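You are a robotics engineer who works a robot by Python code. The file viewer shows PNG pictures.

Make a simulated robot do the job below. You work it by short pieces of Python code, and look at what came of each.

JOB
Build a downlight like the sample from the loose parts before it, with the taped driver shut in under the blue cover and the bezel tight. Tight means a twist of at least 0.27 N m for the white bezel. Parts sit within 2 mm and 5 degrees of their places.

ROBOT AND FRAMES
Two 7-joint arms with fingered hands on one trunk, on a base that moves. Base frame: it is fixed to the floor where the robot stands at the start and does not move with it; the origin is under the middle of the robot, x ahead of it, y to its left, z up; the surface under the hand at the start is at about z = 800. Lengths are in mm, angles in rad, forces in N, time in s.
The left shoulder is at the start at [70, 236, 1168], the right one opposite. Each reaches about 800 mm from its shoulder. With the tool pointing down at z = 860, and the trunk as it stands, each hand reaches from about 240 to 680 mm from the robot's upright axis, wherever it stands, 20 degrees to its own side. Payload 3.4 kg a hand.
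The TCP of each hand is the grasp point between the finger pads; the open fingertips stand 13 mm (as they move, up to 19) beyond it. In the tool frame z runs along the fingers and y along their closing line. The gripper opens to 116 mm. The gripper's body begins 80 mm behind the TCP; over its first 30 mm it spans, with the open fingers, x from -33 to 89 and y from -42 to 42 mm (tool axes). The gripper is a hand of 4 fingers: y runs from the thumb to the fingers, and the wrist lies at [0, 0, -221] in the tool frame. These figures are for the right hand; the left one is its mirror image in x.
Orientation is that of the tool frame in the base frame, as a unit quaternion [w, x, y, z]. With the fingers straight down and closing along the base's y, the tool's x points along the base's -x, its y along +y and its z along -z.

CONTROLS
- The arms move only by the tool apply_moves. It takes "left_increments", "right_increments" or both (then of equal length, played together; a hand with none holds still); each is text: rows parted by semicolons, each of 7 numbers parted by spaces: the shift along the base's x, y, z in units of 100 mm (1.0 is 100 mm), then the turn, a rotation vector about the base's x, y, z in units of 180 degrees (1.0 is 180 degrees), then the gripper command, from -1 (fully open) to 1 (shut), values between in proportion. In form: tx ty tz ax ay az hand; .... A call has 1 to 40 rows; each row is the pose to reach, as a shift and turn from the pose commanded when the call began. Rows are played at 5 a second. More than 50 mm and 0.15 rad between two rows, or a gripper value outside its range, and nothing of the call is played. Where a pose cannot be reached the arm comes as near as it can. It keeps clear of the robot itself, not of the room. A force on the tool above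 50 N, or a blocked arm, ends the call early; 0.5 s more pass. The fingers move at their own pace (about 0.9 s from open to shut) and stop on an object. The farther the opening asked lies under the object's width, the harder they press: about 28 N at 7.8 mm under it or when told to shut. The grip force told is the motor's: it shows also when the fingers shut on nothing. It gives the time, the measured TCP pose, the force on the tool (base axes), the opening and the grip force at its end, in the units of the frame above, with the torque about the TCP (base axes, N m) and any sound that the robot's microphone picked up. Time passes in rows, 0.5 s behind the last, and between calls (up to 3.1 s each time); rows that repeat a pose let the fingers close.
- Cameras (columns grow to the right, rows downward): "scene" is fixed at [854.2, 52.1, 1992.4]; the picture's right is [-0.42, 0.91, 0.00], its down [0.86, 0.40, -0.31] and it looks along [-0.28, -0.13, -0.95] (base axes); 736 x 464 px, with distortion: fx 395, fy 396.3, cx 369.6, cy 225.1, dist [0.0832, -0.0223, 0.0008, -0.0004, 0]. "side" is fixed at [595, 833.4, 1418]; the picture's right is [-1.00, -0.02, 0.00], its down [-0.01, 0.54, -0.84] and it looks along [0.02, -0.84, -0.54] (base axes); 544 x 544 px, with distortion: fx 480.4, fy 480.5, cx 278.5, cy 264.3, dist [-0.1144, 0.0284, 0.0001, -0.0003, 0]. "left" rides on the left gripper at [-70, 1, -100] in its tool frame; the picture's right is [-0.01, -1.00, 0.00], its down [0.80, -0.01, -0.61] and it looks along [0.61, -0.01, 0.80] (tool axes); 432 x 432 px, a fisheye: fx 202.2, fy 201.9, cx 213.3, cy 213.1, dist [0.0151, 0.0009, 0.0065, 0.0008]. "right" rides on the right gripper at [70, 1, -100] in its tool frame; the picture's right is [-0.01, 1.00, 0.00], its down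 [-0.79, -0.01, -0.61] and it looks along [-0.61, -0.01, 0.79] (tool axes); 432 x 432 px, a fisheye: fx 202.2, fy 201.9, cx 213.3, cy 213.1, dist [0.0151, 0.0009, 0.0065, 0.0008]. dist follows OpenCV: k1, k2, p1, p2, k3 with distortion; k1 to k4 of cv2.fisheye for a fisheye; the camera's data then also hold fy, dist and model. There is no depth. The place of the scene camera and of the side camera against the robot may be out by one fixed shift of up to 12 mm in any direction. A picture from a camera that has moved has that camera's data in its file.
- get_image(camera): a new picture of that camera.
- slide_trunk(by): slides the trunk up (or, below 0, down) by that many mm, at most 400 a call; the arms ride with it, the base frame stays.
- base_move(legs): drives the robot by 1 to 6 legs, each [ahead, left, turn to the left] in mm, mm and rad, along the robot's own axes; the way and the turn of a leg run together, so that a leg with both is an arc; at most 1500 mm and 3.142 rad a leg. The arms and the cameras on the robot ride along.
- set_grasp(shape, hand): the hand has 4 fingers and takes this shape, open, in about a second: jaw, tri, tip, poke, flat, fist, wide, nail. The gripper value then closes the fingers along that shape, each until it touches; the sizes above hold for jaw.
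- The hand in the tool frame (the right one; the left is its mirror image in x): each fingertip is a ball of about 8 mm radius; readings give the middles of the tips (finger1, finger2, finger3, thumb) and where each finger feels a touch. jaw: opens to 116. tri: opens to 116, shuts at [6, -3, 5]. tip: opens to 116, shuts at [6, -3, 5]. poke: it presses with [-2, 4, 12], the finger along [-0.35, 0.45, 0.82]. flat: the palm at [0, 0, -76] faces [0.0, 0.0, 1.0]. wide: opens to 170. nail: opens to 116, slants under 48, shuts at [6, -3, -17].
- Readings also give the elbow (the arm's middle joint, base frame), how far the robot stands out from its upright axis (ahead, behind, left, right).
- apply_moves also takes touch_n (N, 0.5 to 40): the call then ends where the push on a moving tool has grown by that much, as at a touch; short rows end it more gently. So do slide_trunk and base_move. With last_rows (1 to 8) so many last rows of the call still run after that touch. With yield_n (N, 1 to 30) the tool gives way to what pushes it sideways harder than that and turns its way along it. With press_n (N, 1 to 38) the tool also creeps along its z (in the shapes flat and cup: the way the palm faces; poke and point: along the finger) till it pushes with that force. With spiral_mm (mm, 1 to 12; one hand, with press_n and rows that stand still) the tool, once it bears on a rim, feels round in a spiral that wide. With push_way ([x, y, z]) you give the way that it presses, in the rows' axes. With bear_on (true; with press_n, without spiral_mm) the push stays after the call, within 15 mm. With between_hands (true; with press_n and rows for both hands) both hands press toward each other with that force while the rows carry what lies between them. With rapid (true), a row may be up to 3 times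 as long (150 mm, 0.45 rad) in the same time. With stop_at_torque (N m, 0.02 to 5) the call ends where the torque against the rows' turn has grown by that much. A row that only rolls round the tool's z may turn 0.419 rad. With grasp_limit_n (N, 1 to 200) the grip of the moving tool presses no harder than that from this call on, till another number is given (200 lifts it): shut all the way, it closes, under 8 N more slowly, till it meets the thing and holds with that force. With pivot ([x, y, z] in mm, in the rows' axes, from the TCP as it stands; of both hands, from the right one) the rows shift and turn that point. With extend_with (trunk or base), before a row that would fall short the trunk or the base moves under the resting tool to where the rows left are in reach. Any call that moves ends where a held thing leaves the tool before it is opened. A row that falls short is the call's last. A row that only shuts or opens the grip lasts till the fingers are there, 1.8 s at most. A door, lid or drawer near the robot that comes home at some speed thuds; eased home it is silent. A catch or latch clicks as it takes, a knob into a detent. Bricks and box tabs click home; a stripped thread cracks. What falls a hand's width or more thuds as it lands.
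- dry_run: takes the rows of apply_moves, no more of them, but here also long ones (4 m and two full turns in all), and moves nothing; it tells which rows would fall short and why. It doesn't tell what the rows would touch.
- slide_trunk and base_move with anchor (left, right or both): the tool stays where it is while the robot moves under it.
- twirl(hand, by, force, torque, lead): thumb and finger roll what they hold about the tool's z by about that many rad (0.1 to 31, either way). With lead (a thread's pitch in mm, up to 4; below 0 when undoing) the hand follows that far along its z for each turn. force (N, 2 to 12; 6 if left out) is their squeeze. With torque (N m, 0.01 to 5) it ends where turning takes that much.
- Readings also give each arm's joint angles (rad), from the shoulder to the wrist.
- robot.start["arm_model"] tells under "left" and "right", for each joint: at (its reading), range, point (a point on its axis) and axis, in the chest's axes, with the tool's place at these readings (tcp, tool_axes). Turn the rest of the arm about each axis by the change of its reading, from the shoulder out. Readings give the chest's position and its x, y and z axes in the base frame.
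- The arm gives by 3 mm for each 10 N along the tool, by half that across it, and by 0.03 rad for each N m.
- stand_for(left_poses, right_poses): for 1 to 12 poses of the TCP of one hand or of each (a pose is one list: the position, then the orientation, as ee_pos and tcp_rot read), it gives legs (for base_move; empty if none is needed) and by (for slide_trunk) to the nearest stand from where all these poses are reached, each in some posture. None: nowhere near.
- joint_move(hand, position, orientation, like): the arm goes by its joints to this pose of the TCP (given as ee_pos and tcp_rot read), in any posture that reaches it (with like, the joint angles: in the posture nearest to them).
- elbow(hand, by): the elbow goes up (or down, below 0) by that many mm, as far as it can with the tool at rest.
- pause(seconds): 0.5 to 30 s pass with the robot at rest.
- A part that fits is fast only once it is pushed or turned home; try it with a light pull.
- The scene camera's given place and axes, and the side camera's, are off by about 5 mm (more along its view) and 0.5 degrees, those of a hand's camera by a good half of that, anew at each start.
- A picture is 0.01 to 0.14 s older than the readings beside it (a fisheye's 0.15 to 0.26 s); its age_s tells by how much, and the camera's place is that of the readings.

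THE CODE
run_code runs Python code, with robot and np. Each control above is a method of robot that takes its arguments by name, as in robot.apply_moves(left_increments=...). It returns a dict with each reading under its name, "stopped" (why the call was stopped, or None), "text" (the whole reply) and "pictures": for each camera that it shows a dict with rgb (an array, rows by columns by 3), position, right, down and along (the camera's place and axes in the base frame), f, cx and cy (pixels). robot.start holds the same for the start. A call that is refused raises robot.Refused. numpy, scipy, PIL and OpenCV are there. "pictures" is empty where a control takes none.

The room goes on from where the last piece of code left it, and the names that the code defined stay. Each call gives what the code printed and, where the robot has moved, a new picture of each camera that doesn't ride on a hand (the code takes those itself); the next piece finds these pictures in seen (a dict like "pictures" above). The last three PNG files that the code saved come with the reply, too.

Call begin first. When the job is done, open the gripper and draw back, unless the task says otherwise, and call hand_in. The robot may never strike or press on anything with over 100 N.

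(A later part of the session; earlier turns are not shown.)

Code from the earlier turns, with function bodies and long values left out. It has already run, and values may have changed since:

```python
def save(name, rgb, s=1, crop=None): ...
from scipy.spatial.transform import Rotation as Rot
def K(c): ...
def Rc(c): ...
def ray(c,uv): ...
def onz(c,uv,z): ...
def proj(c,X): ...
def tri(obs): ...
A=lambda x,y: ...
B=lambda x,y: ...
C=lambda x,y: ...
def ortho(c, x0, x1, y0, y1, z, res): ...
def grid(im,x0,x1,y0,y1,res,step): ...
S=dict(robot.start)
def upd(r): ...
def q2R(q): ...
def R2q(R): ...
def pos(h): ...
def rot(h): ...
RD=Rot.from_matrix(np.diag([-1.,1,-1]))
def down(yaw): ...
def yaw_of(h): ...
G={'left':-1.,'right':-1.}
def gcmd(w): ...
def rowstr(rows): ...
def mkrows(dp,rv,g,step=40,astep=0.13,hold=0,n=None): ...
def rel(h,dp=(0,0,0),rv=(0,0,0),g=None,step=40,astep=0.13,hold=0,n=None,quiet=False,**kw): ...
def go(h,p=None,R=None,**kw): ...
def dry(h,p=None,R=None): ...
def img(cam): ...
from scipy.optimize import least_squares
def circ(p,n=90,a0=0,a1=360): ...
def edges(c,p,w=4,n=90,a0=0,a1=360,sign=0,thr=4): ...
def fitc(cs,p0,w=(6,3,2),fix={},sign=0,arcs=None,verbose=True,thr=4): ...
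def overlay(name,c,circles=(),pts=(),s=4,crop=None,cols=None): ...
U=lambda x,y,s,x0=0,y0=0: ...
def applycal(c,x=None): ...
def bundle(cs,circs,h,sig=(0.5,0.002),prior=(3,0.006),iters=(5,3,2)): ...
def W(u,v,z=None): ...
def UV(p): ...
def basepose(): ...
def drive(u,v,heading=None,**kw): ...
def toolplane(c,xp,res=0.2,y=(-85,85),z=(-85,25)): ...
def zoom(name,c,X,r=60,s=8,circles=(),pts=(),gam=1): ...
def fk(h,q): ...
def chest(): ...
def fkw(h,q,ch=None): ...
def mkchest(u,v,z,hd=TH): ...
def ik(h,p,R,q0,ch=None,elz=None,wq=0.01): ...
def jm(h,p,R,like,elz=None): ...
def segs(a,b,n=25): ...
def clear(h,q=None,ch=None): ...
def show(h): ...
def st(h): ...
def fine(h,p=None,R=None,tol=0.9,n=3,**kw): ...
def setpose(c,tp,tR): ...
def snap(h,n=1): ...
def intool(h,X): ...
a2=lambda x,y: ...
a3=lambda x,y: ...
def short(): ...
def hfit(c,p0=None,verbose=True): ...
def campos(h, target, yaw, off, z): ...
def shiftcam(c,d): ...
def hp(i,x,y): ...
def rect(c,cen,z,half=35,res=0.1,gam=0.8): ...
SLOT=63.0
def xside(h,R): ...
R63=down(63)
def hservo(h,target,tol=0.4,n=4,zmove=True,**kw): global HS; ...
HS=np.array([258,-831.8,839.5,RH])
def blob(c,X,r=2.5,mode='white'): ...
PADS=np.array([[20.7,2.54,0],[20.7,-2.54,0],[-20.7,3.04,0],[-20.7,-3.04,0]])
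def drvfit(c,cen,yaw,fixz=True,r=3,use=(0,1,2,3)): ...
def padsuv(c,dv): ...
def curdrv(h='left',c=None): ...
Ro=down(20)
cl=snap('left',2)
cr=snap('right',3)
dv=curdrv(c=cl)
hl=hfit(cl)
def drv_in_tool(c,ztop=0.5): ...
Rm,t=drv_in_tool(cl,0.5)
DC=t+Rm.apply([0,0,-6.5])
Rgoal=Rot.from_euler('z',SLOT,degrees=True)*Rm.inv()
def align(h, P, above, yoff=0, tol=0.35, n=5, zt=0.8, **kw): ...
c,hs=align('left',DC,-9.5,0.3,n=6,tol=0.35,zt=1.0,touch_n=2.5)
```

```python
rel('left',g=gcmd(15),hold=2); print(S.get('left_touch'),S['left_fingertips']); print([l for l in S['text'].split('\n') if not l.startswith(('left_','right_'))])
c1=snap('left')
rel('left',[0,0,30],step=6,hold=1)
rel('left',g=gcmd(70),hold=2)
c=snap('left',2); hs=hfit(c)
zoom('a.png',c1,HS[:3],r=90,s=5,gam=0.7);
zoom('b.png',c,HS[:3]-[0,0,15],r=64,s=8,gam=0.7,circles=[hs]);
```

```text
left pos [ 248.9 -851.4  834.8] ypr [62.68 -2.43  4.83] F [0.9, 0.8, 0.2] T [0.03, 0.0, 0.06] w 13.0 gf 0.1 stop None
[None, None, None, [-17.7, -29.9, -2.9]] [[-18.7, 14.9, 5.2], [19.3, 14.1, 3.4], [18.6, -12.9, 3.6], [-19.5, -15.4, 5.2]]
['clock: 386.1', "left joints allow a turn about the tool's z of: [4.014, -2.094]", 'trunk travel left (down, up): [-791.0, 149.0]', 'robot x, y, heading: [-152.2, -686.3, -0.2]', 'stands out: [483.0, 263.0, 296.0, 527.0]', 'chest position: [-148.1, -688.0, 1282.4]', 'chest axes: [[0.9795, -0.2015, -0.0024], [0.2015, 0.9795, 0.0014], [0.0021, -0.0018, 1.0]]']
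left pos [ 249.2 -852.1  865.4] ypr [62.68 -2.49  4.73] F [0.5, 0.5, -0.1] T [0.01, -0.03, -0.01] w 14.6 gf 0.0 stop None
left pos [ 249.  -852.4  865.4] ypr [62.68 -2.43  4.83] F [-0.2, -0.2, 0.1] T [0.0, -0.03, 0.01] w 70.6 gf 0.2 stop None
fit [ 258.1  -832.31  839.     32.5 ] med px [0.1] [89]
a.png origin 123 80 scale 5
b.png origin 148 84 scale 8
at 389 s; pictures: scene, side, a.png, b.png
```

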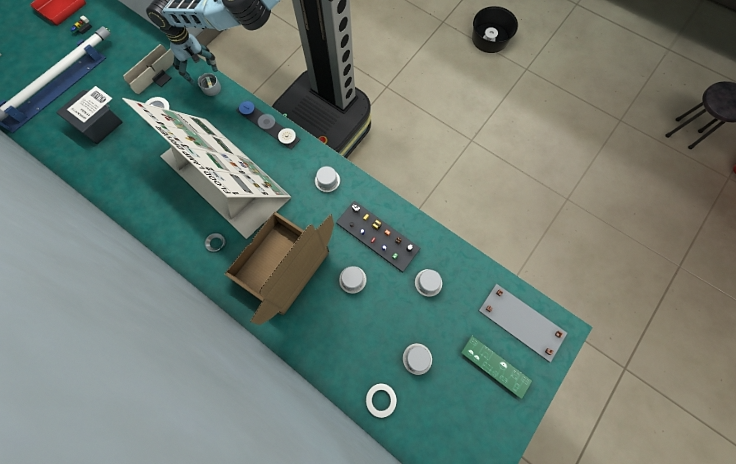

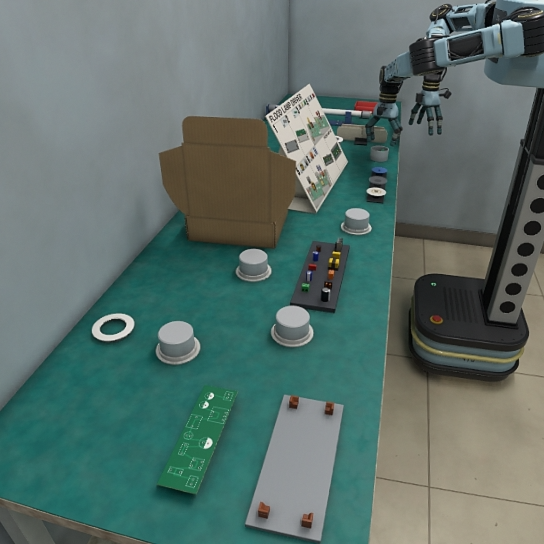

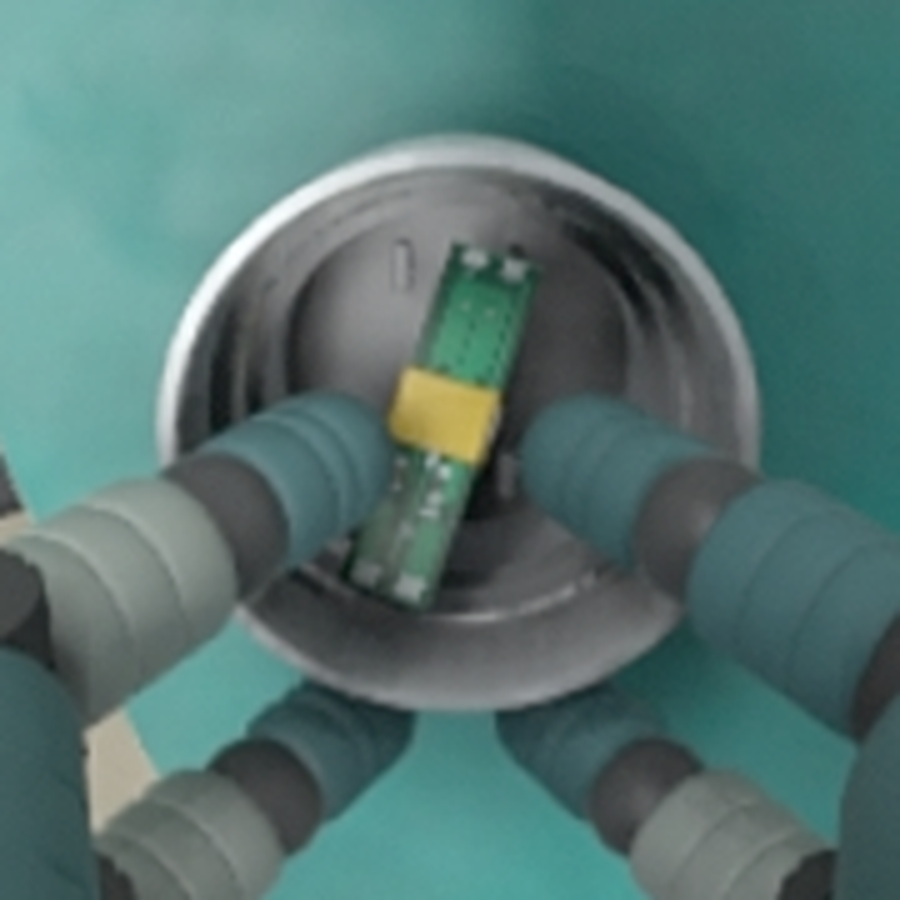

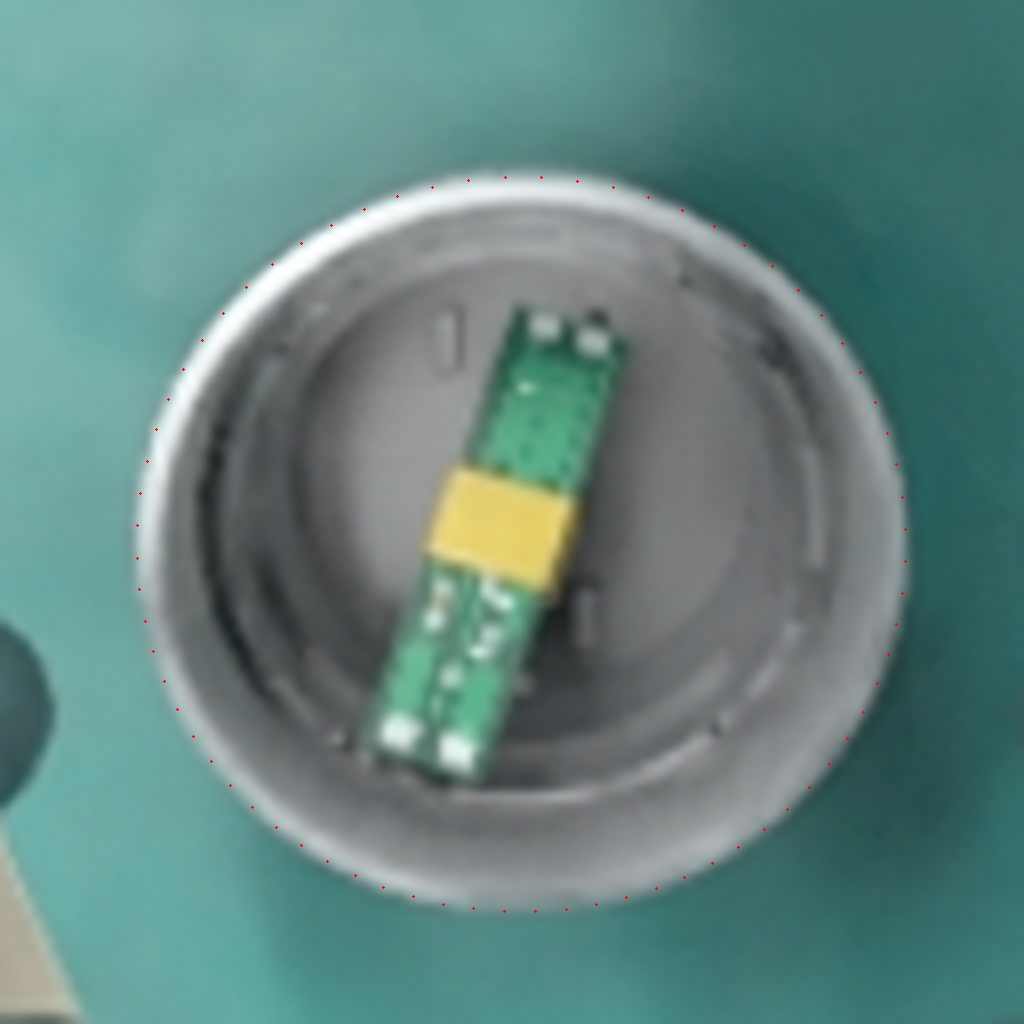

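```python
DV=[]
for yw,off in [(63,65),(63,10),(110,15),(150,15),(10,15)]:
    go('left',campos('left',HS,yw,off,868),down(yw),step=25,astep=0.14,hold=3,quiet=True); print(short())
    c=snap('left',2); c['hs']=hfit(c); DV.append(shiftcam(c,c['hs'][:3]))
ims=[zoom(None,c,[0,0,-15],r=60,s=5,gam=0.7) for c in DV]
save('a.png',np.vstack([np.hstack(ims[:3]),np.hstack(ims[3:]+[ims[0]*0])]))
```

```text
[]
fit [ 258.25 -832.2   840.49   32.5 ] med px [0.09] [90]
[]
fit [ 257.88 -833.41  838.87   32.5 ] med px [0.11] [90]
[]
fit [ 258.08 -832.43  839.3    32.5 ] med px [0.1] [90]
[]
fit [ 258.76 -833.08  839.29   32.5 ] med px [0.11] [90]
[]
fit [ 257.91 -832.9   838.85   32.5 ] med px [0.12] [84]
None origin 155 24 scale 5
None origin 154 101 scale 5
None origin 153 94 scale 5
None origin 153 95 scale 5
None origin 155 93 scale 5
at 399 s; pictures: scene, side, a.png
```

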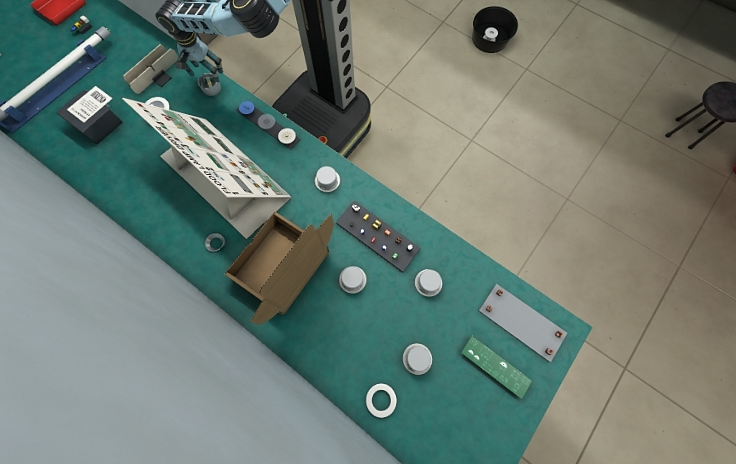

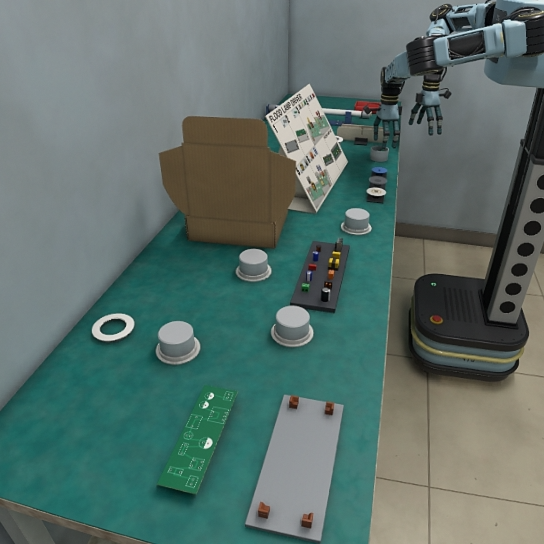

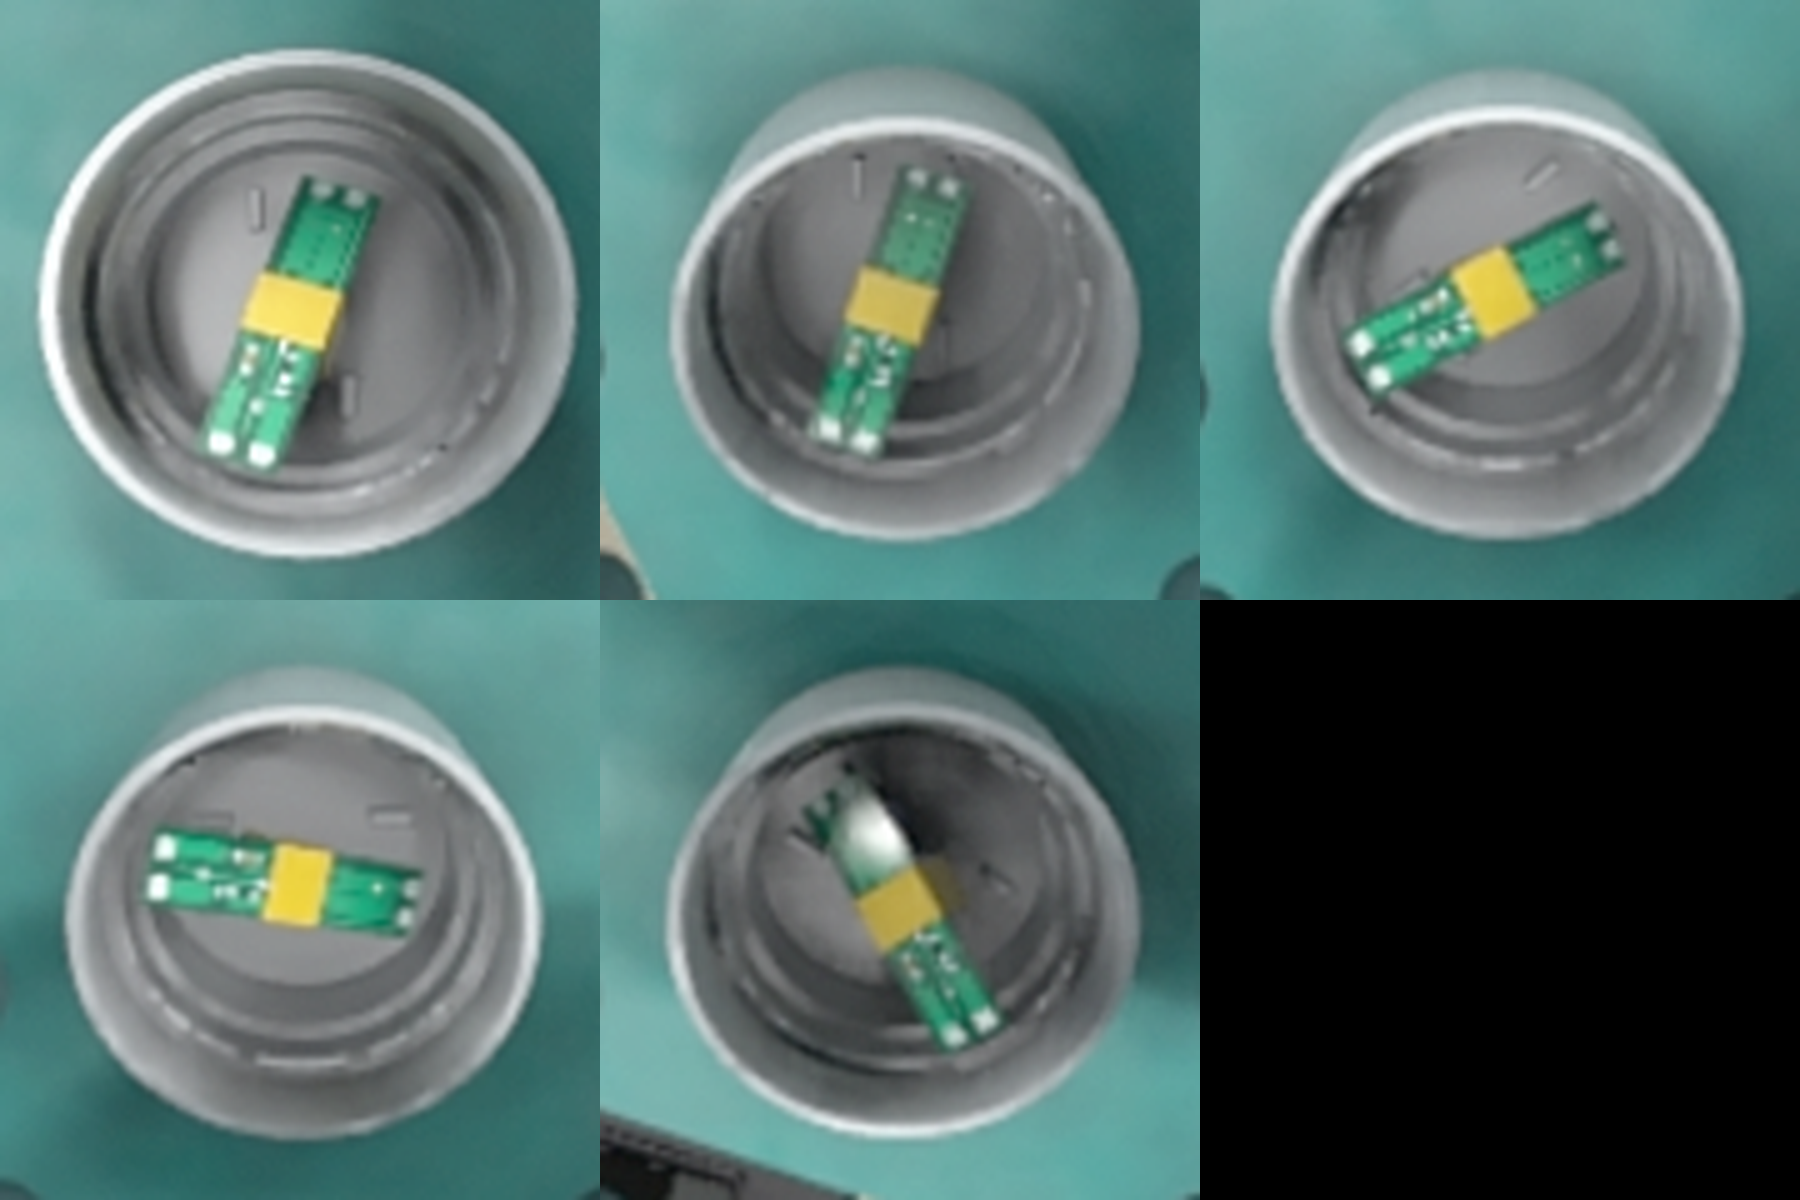

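```python
org=[(155,24),(154,101),(153,94),(153,95),(155,93)]
def dp(i,x,y): return (DV[i],U(x-600*(i%3),y-600*(i//3),5,*org[i]))
Q=[]
for obs in ([dp(0,322,190),dp(1,917,179),dp(2,1598,224),dp(3,412,887)],[dp(0,356,198),dp(1,950,186),dp(2,1612,250),dp(3,407,917)],[dp(0,221,441),dp(1,829,429),dp(2,1361,343),dp(3,167,848),dp(4,951,1035)],[dp(0,262,454),dp(1,867,441),dp(2,1380,378),dp(3,158,887),dp(4,986,1018)]):
    X,e=tri(obs); Q.append(X); print(X,np.hypot(*X[:2]),e)
Q=np.array(Q); ax=(Q[0]+Q[1]-Q[2]-Q[3])/2; print('centre',Q.mean(0),'yaw',np.degrees(np.arctan2(ax[1],ax[0])),'pitch',np.degrees(np.arcsin(ax[2]/np.linalg.norm(ax))),np.linalg.norm(ax))
```

```text
[  9.72  14.41 -25.14] 17.382958608417592 [array([-0. , -0.1]), array([ 0.1, -0. ]), array([-0.3, -0.4]), array([-0.1,  0.4])]
[ 13.59  11.31 -24.77] 17.67572899281322 [array([ 0.1, -0.2]), array([-0.1,  0. ]), array([-0. , -0.3]), array([-0.3,  0.2])]
[-18.64 -11.36 -10.35] 21.825815967474668 [array([-0.2,  0.1]), array([ 0. , -0.1]), array([ 0.2, -0.1]), array([0.1, 0. ]), array([0.3, 0.2])]
[-14.39 -15.68  -9.81] 21.277749770310507 [array([0.2, 0.2]), array([-0.2, -0.1]), array([ 0.1, -0.2]), array([0. , 0.2]), array([-0. ,  0.1])]
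centre [ -2.43  -0.33 -17.52] yaw 43.116582433636935 pitch -21.080690799000195 41.355849676741514
at 399 s; pictures: none, as the robot has not moved
```

```python
go('left',W(420,-700,960),down(60),step=25,astep=0.14)
go('left',W(380,-480,1020),down(100),step=30,astep=0.14); st('left')
upd(robot.set_grasp(shape='poke',hand='right')); G['right']=-1
Rp=down(20)
go('right',np.r_[HS[:2],900],Rp,step=25,hold=3); st('right'); print(S['right_fingertips'])
go('right',np.r_[HS[:2],870],Rp,step=15,hold=3); print(S['right_fingertips'])
c=snap('right',2); hs=hfit(c)
zoom('a.png',c,HS[:3],r=100,s=5,gam=0.7,circles=[hs],pts=[pos('right')+rot('right').apply(f) for f in S['right_fingertips']]);
```

```text
left pos [ 261.1 -772.3  960.6] ypr [59.74 -0.38 -0.44] F [-0.4, 0.0, -0.4] T [0.02, 0.02, -0.05] w 70.7 gf 0.1 stop None
left pos [ 273.9 -548.9 1019.9] ypr [100.14   0.34   0.13] F [-0.1, -0.4, -0.4] T [0.05, 0.04, 0.01] w 70.7 gf 0.0 stop None
   elbow [ 204.18 -232.06] 1278.9 {'lid': 466, 'sheet': 316} [1.576, 1.115, -1.712, 2.171, -1.642, 1.459, 1.44] chest z 1283.0
right pos [ 256.2 -833.7  899.2] ypr [20.04  0.04  0.23] F [0.0, -0.5, -0.6] T [-0.01, 0.02, 0.02] w 0.0 gf 0.1 stop None
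   elbow [  323.89 -1028.05] 1230.2 {'lid': 720, 'sheet': 163} [1.395, 0.443, -1.876, 1.682, -1.784, 1.215, 2.321] chest z 1285.3
[[18.1, 12.9, -20.7], [-19.0, 13.8, -21.9], [-19.0, -11.8, -20.3], [0.1, -0.4, 6.3]]
right pos [ 257.2 -831.3  867.6] ypr [20.04 -0.08 -0.45] F [0.3, -0.7, -0.7] T [0.01, 0.0, -0.02] w 0.0 gf 0.2 stop None
[[18.1, 12.9, -20.7], [-19.0, 13.8, -21.9], [-19.0, -11.8, -20.3], [0.1, -0.4, 6.3]]
fit [ 258.57 -831.56  838.76   32.5 ] med px [0.1] [66]
a.png origin 114 80 scale 5
at 409 s; pictures: scene, side, a.png
```

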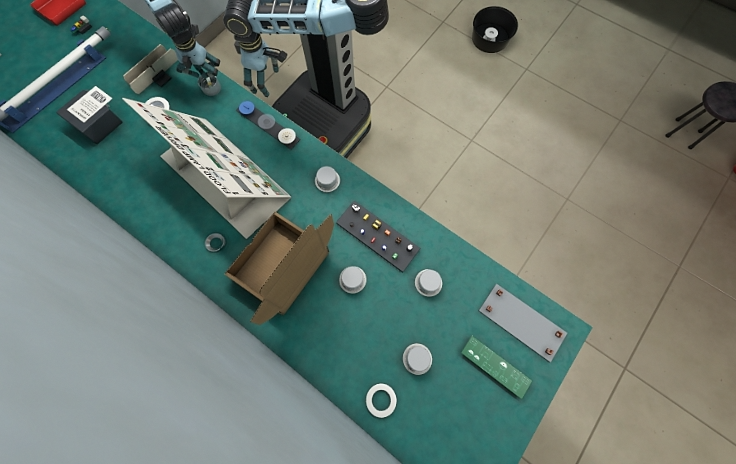

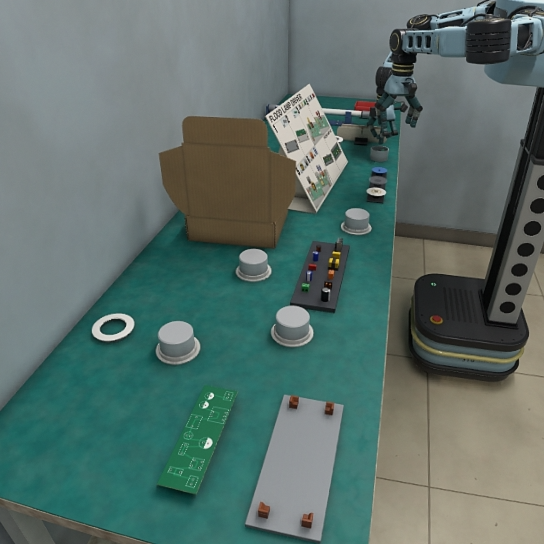

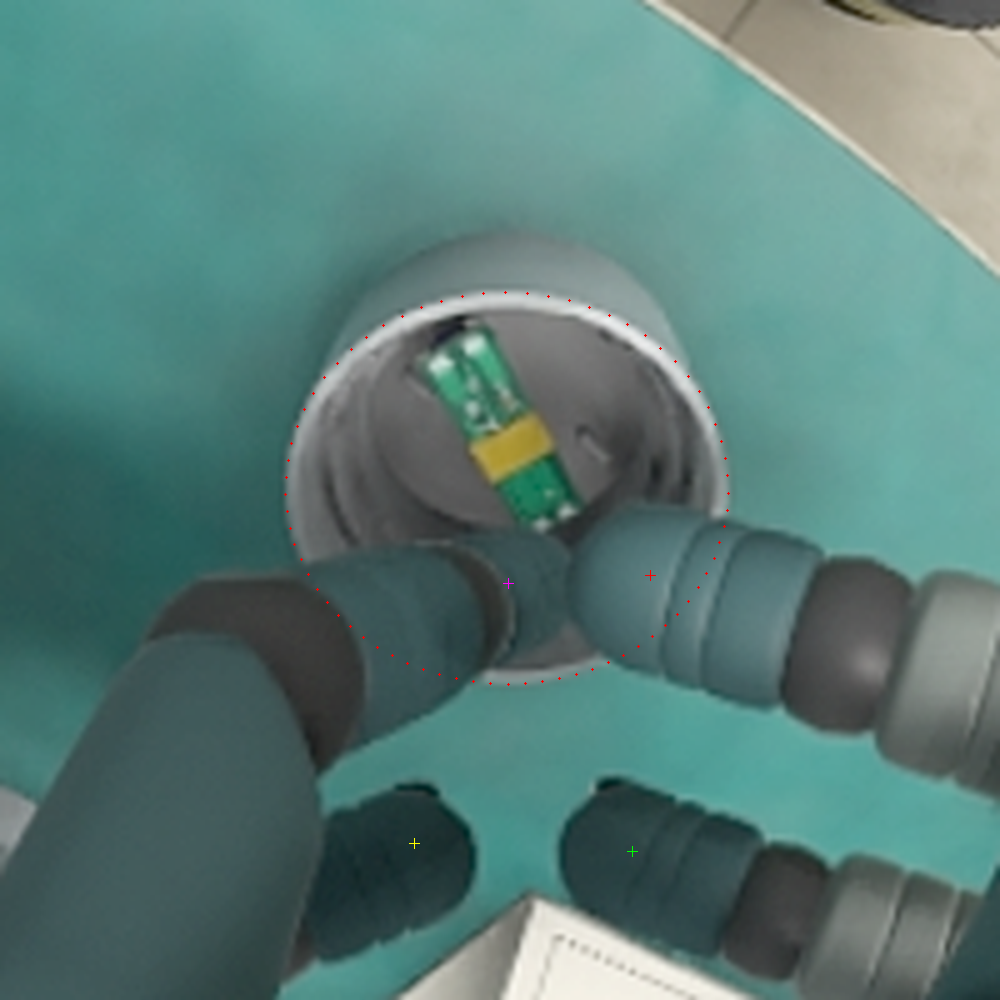

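```python
TH_TIP=np.array([0.2,-0.3,5.8])
es=np.array([np.cos(np.radians(SLOT)),np.sin(np.radians(SLOT)),0]); et=np.array([-es[1],es[0],0])
def tipto(h,tgt,P=TH_TIP,tol=0.7,n=3,**kw):
    for i in range(n+1):
        c=snap(h); hs=hfit(c,verbose=False)
        d=hs[:3]+np.array(tgt)-(c['tp']+c['tR'].apply(P)); print('  err',d,'rim',hs[:3])
        if np.linalg.norm(d)<tol or i==n: break
        r=rel(h,d,step=5,hold=1,quiet=True,**kw)
        if r['stopped']: show(h); break
    return c,hs
tipto('right',[7.6,9.1,8],n=1)
tipto('right',[7.6,9.1,-7],n=1,touch_n=2.5)
rel('right',[0,0,-10],step=0.7,touch_n=2); print(S.get('right_touch'))
c=snap('right',2); hs=hfit(c); print('tip',pos('right')+rot('right').apply(TH_TIP)-hs[:3])
zoom('a.png',c,HS[:3],r=100,s=5,gam=0.7,circles=[hs]);
```

```text
err [  9.05   9.24 -14.99] rim [ 258.57 -831.56  838.81]
  err [-0.56 -0.32 -0.55] rim [ 259.46 -831.02  838.05]
  err [ -0.57  -0.31 -15.52] rim [ 259.45 -831.01  838.08]
  err [-0.37 -0.34 -0.47] rim [ 259.05 -833.13  839.53]
right pos [ 266.8 -822.2  834. ] ypr [20.04 -0.08 -0.45] F [0.4, 0.6, 1.6] T [0.01, 0.0, 0.0] w 0.0 gf 0.0 stop stopped in row 12 (right hand): the force on the tool changed by as much as was asked; the commanded pose now lies on the row's line, as far along as the tool got
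[None, None, None, [2.1, -0.8, 15.8]]
fit [ 258.97 -831.62  840.47   32.5 ] med px [0.11] [49]
tip [  7.75   9.03 -12.27]
a.png origin 105 90 scale 5
at 415 s; pictures: scene, side, a.png
```

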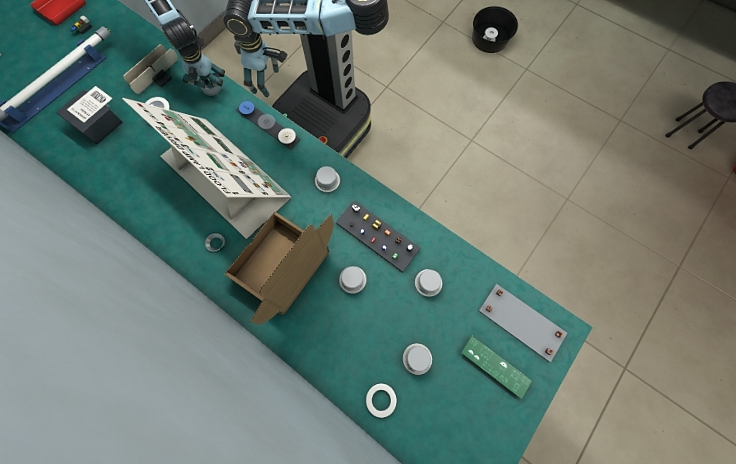

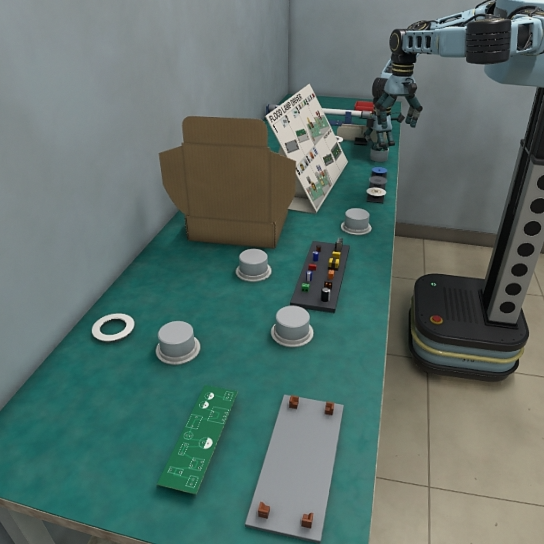

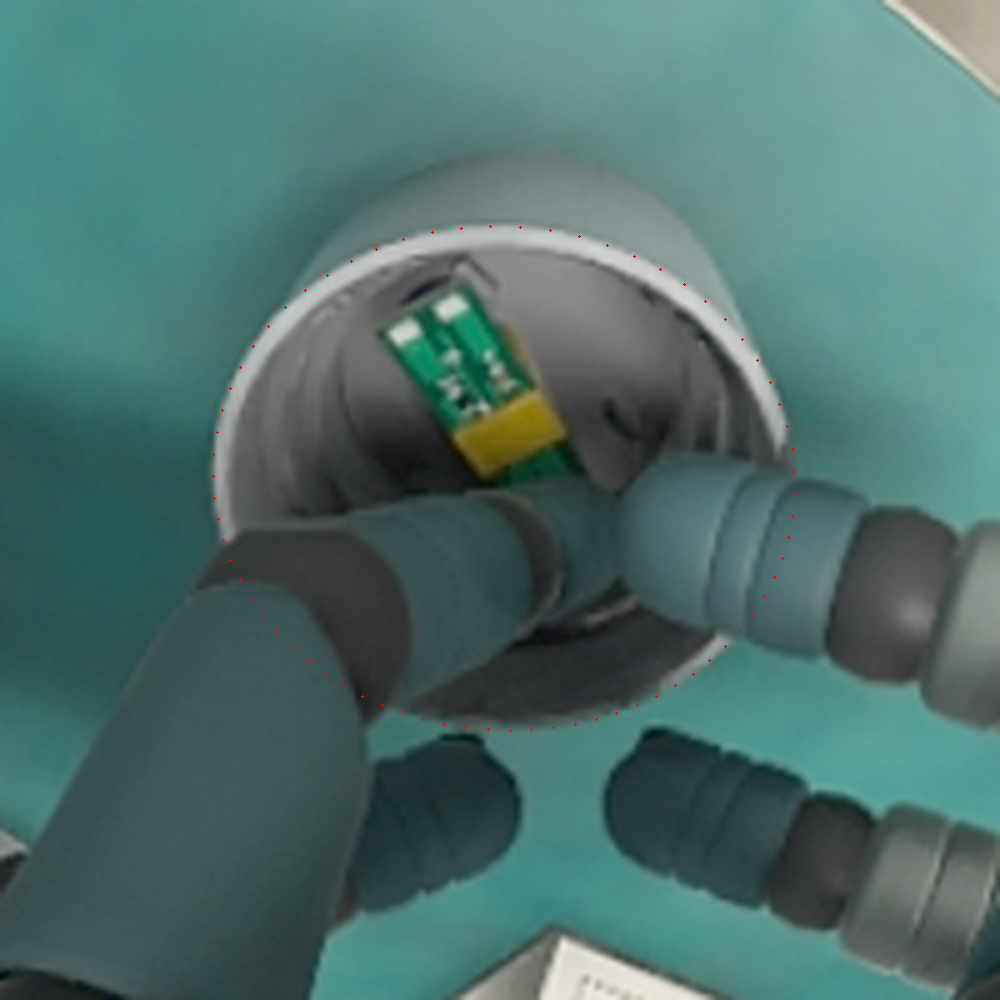

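```python
def lookdrv(h,guess,yaws=((20,10),(80,10)),z=872,name='a.png'):
    out=[]
    for yw,off in yaws:
        go(h,campos(h,HS,yw,off,z),down(yw),step=25,astep=0.14,hold=3,quiet=True)
        c=snap(h,2); c['hs']=hfit(c,verbose=False); out.append(shiftcam(c,c['hs'][:3])); print('rim',c['hs'][:3])
    ims=[zoom(None,c,[0,0,-15],r=60,s=6,gam=0.7) for c in out]
    save(name,np.hstack(ims)); return out
rel('right',et*4.2,n=8,press_n=2.5); print(S.get('right_touch'))
c=snap('right',2); hs=hfit(c); print('tip',pos('right')+rot('right').apply(TH_TIP)-hs[:3])
zoom('b.png',c,HS[:3],r=100,s=5,gam=0.7,circles=[hs]);
rel('right',[0,0,35],step=5)
DV=lookdrv('right',None,yaws=((20,45),(20,0),(90,10)))
```

```text
right pos [ 263.  -819.4  832.6] ypr [20.04 -0.08 -0.45] F [0.6, -0.2, 1.3] T [0.0, -0.01, 0.01] w 0.0 gf 0.0 stop None
[None, None, None, [1.5, -0.9, 15.9]]
fit [ 257.93 -831.8   839.46   32.5 ] med px [0.11] [53]
tip [  4.99  12.01 -12.66]
b.png origin 98 95 scale 5
right pos [ 263.9 -820.5  868.5] ypr [20.04 -0.08 -0.45] F [0.7, 0.2, -0.9] T [0.0, -0.01, -0.02] w 0.0 gf 0.0 stop None
rim [ 257.62 -832.06  839.1 ]
rim [ 259.19 -831.1   839.73]
rim [ 256.97 -831.33  840.54]
None origin 154 54 scale 6
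None origin 155 106 scale 6
None origin 153 99 scale 6
at 423 s; pictures: scene, side, b.png
```

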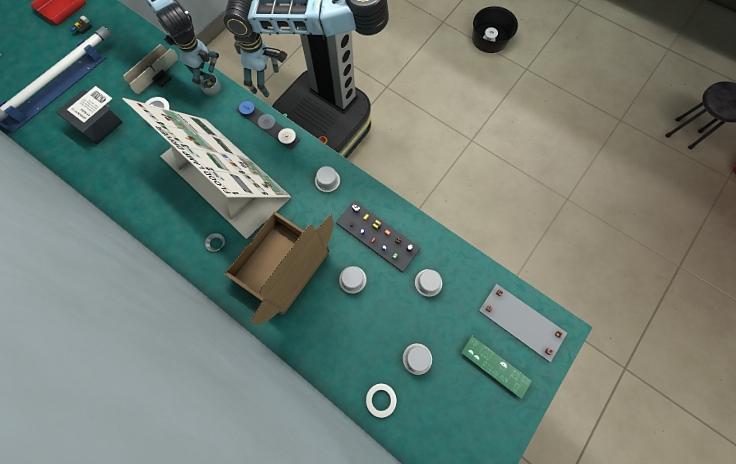

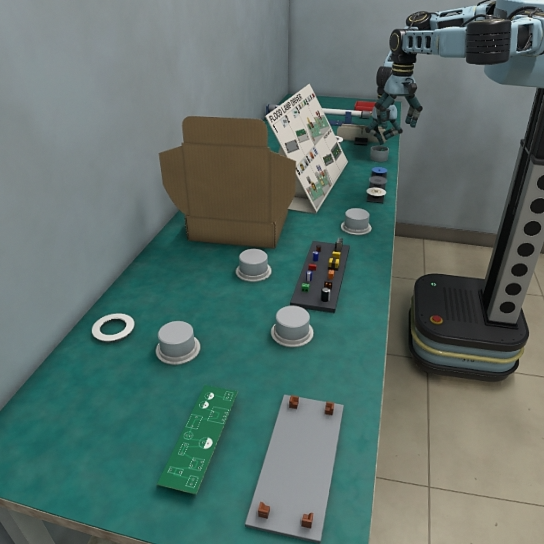

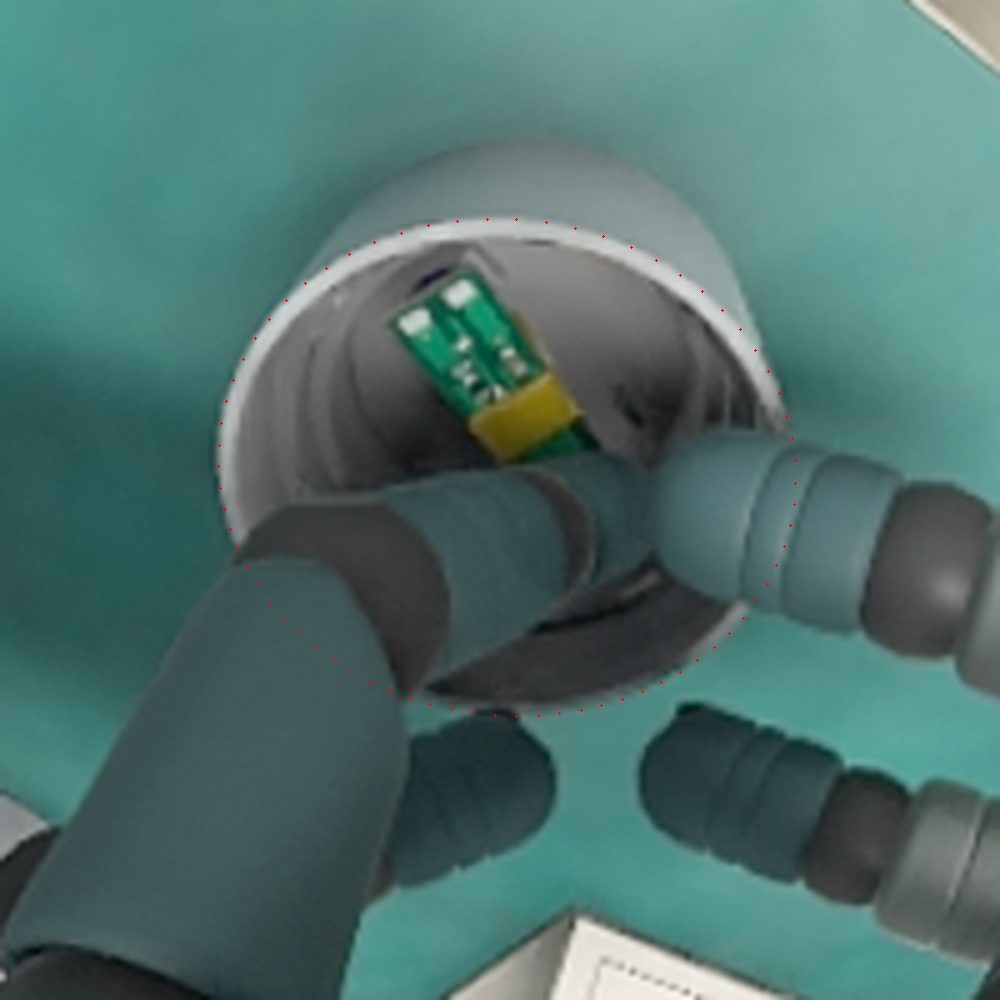

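```python
def drvpose(views,R0,t0,r=2.6,it=3):
    x=np.r_[t0,R0.as_rotvec()]
    for k in range(it):
        P=Rot.from_rotvec(x[3:]).apply(PADS)+x[:3]
        uv=[np.array([blob(c,X,r) for X in P]) for c in views]
        def res(x):
            P=Rot.from_rotvec(x[3:]).apply(PADS)+x[:3]
            return np.concatenate([(proj(c,P)-u).ravel() for c,u in zip(views,uv)])
        rr=least_squares(res,x,loss='cauchy',f_scale=0.5); x=rr.x
    R=Rot.from_rotvec(x[3:]); P=R.apply(PADS)+x[:3]
    print('top centre s,t,z',np.array([x[:3]@es,x[:3]@et,x[2]]),'yaw,pitch,roll',R.as_euler('ZYX',degrees=True),'med res',np.median(abs(rr.fun)).round(2))
    print(' near',np.array([P[:2].mean(0)@es,P[:2].mean(0)@et,P[:2,2].mean()]),' far',np.array([P[2:].mean(0)@es,P[2:].mean(0)@et,P[2:,2].mean()]))
    return R,x[:3],P
Rq,tq,P=drvpose(DV,Rot.from_euler('ZYX',[48,21,0],degrees=True),np.array([-4,0.8,-17.5]))
save('a.png',np.hstack([zoom(None,c,[0,0,-15],r=60,s=5,gam=0.7,pts=P) for c in DV]))
```

```text
top centre s,t,z [ -0.82   3.87 -17.62] yaw,pitch,roll [52.26 22.13  4.5 ] med res 0.2
 near [ 18.02   0.3  -25.42]  far [-19.66   7.45  -9.82]
None origin 154 54 scale 5
None origin 155 106 scale 5
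None origin 153 99 scale 5
at 423 s; pictures: a.png
```

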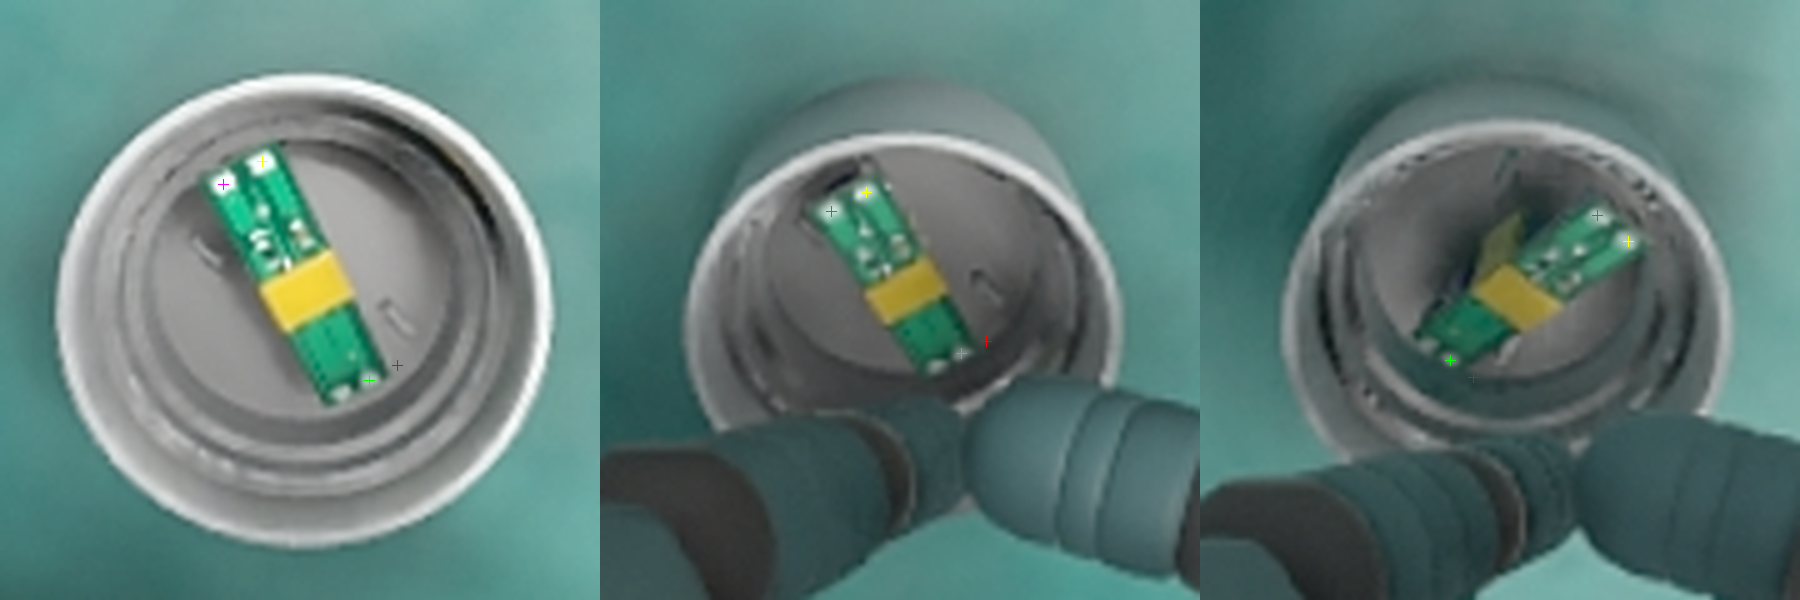

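```python
Rq,tq,P=drvpose(DV,Rot.from_euler('ZYX',[44,21,0],degrees=True),np.array([-2.5,-0.2,-17.5]))
save('a.png',np.hstack([zoom(None,c,[0,0,-15],r=40,s=7,gam=0.7,pts=P) for c in DV]))
```

```text
top centre s,t,z [ -1.34   1.46 -17.62] yaw,pitch,roll [44.64 21.48 -8.65] med res 0.16
 near [ 16.94  -4.61 -25.2 ]  far [-19.62   7.53 -10.04]
None origin 174 74 scale 7
None origin 175 126 scale 7
None origin 173 119 scale 7
at 423 s; pictures: a.png
```

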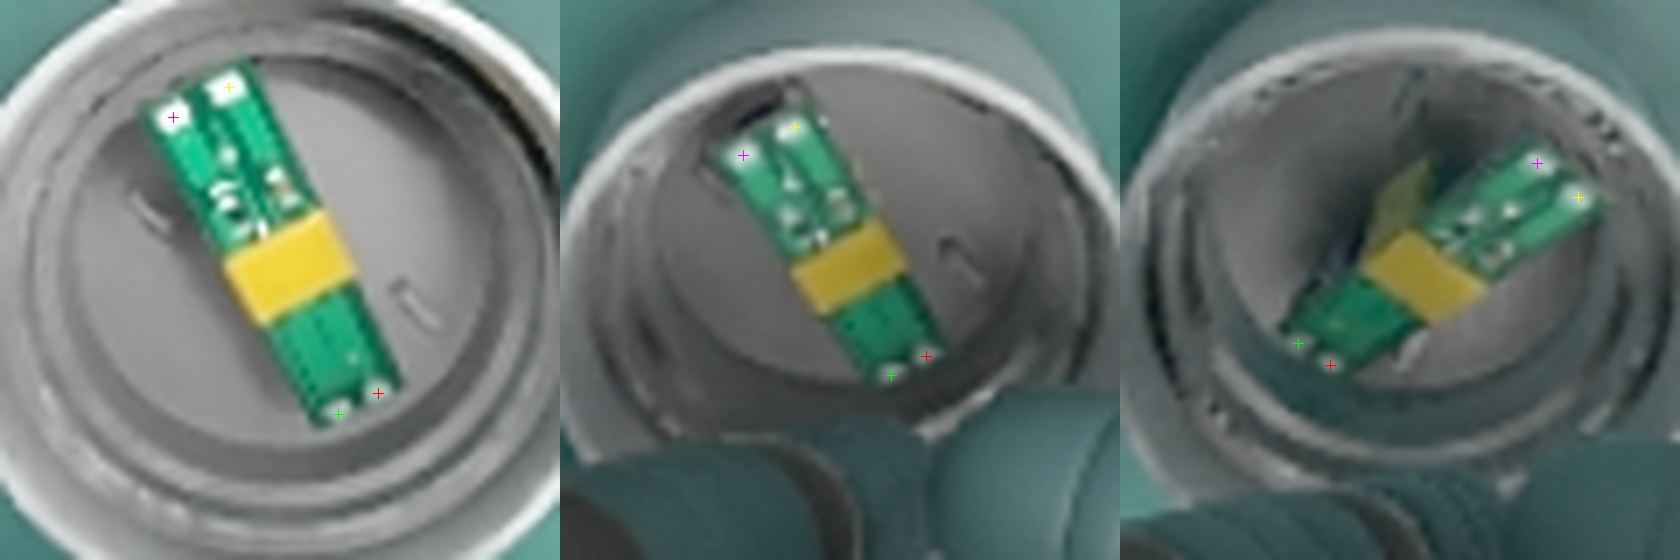

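```python
go('right',np.r_[HS[:2],905],down(150),step=25,astep=0.14)
upd(robot.set_grasp(shape='jaw',hand='right')); G['right']=-1
rel('right',g=gcmd(14),hold=3)
ax=Rq.apply([1,0,0]); axh=np.r_[ax[:2],0]/np.linalg.norm(ax[:2]); ayh=np.cross([0,0,1],axh)
pinch=tq-ax*5.5; print('pinch point on top',pinch)
Rg=down(44.6+180)
PA=np.array([19,0.3,5.0])
tgt=np.r_[pinch[:2]*1.0-ayh[:2]*0.3,0]
go('right',HS[:3]+tgt+[0,0,25]-Rg.apply(PA),Rg,step=20,astep=0.14,hold=2); st('right')
c,hs=tipto('right',tgt+[0,0,12],P=PA,tol=0.6,n=3)
zoom('a.png',c,HS[:3],r=90,s=6,gam=0.7,circles=[hs],pts=P+hs[:3]);
```

```text
right pos [ 258.4 -831.1  905.4] ypr [149.98   0.11   0.03] F [0.2, 0.1, 0.8] T [0.01, 0.01, -0.02] w 0.0 gf 0.0 stop None
right pos [ 258.4 -831.   905.3] ypr [149.87   0.11   0.03] F [-0.3, -0.8, 0.7] T [0.0, -0.01, 0.0] w 13.4 gf 0.0 stop None
pinch point on top [ -5.55  -4.13 -15.61]
right pos [ 238.3 -850.4  868.5] ypr [-134.97   -0.06    0.15] F [-0.4, 0.6, 0.1] T [-0.04, 0.01, -0.01] w 13.5 gf 0.1 stop None
   elbow [  324.67 -1028.8 ] 1250.0 {'lid': 742, 'sheet': 172} [1.489, 0.44, -2.094, 1.716, -1.745, 1.03, -1.213] chest z 1286.9
  err [ -0.22  -0.38 -11.94] rim [ 257.06 -833.2   839.61]
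  err [ 0.33 -0.71 -1.27] rim [ 257.2  -833.43  838.04]
  err [-0.29 -0.79  0.77] rim [ 256.99 -833.4   840.32]
  err [ 0.12 -0.44  1.2 ] rim [ 257.1  -835.16  841.25]
a.png origin 124 57 scale 6
at 434 s; pictures: scene, side, a.png
```

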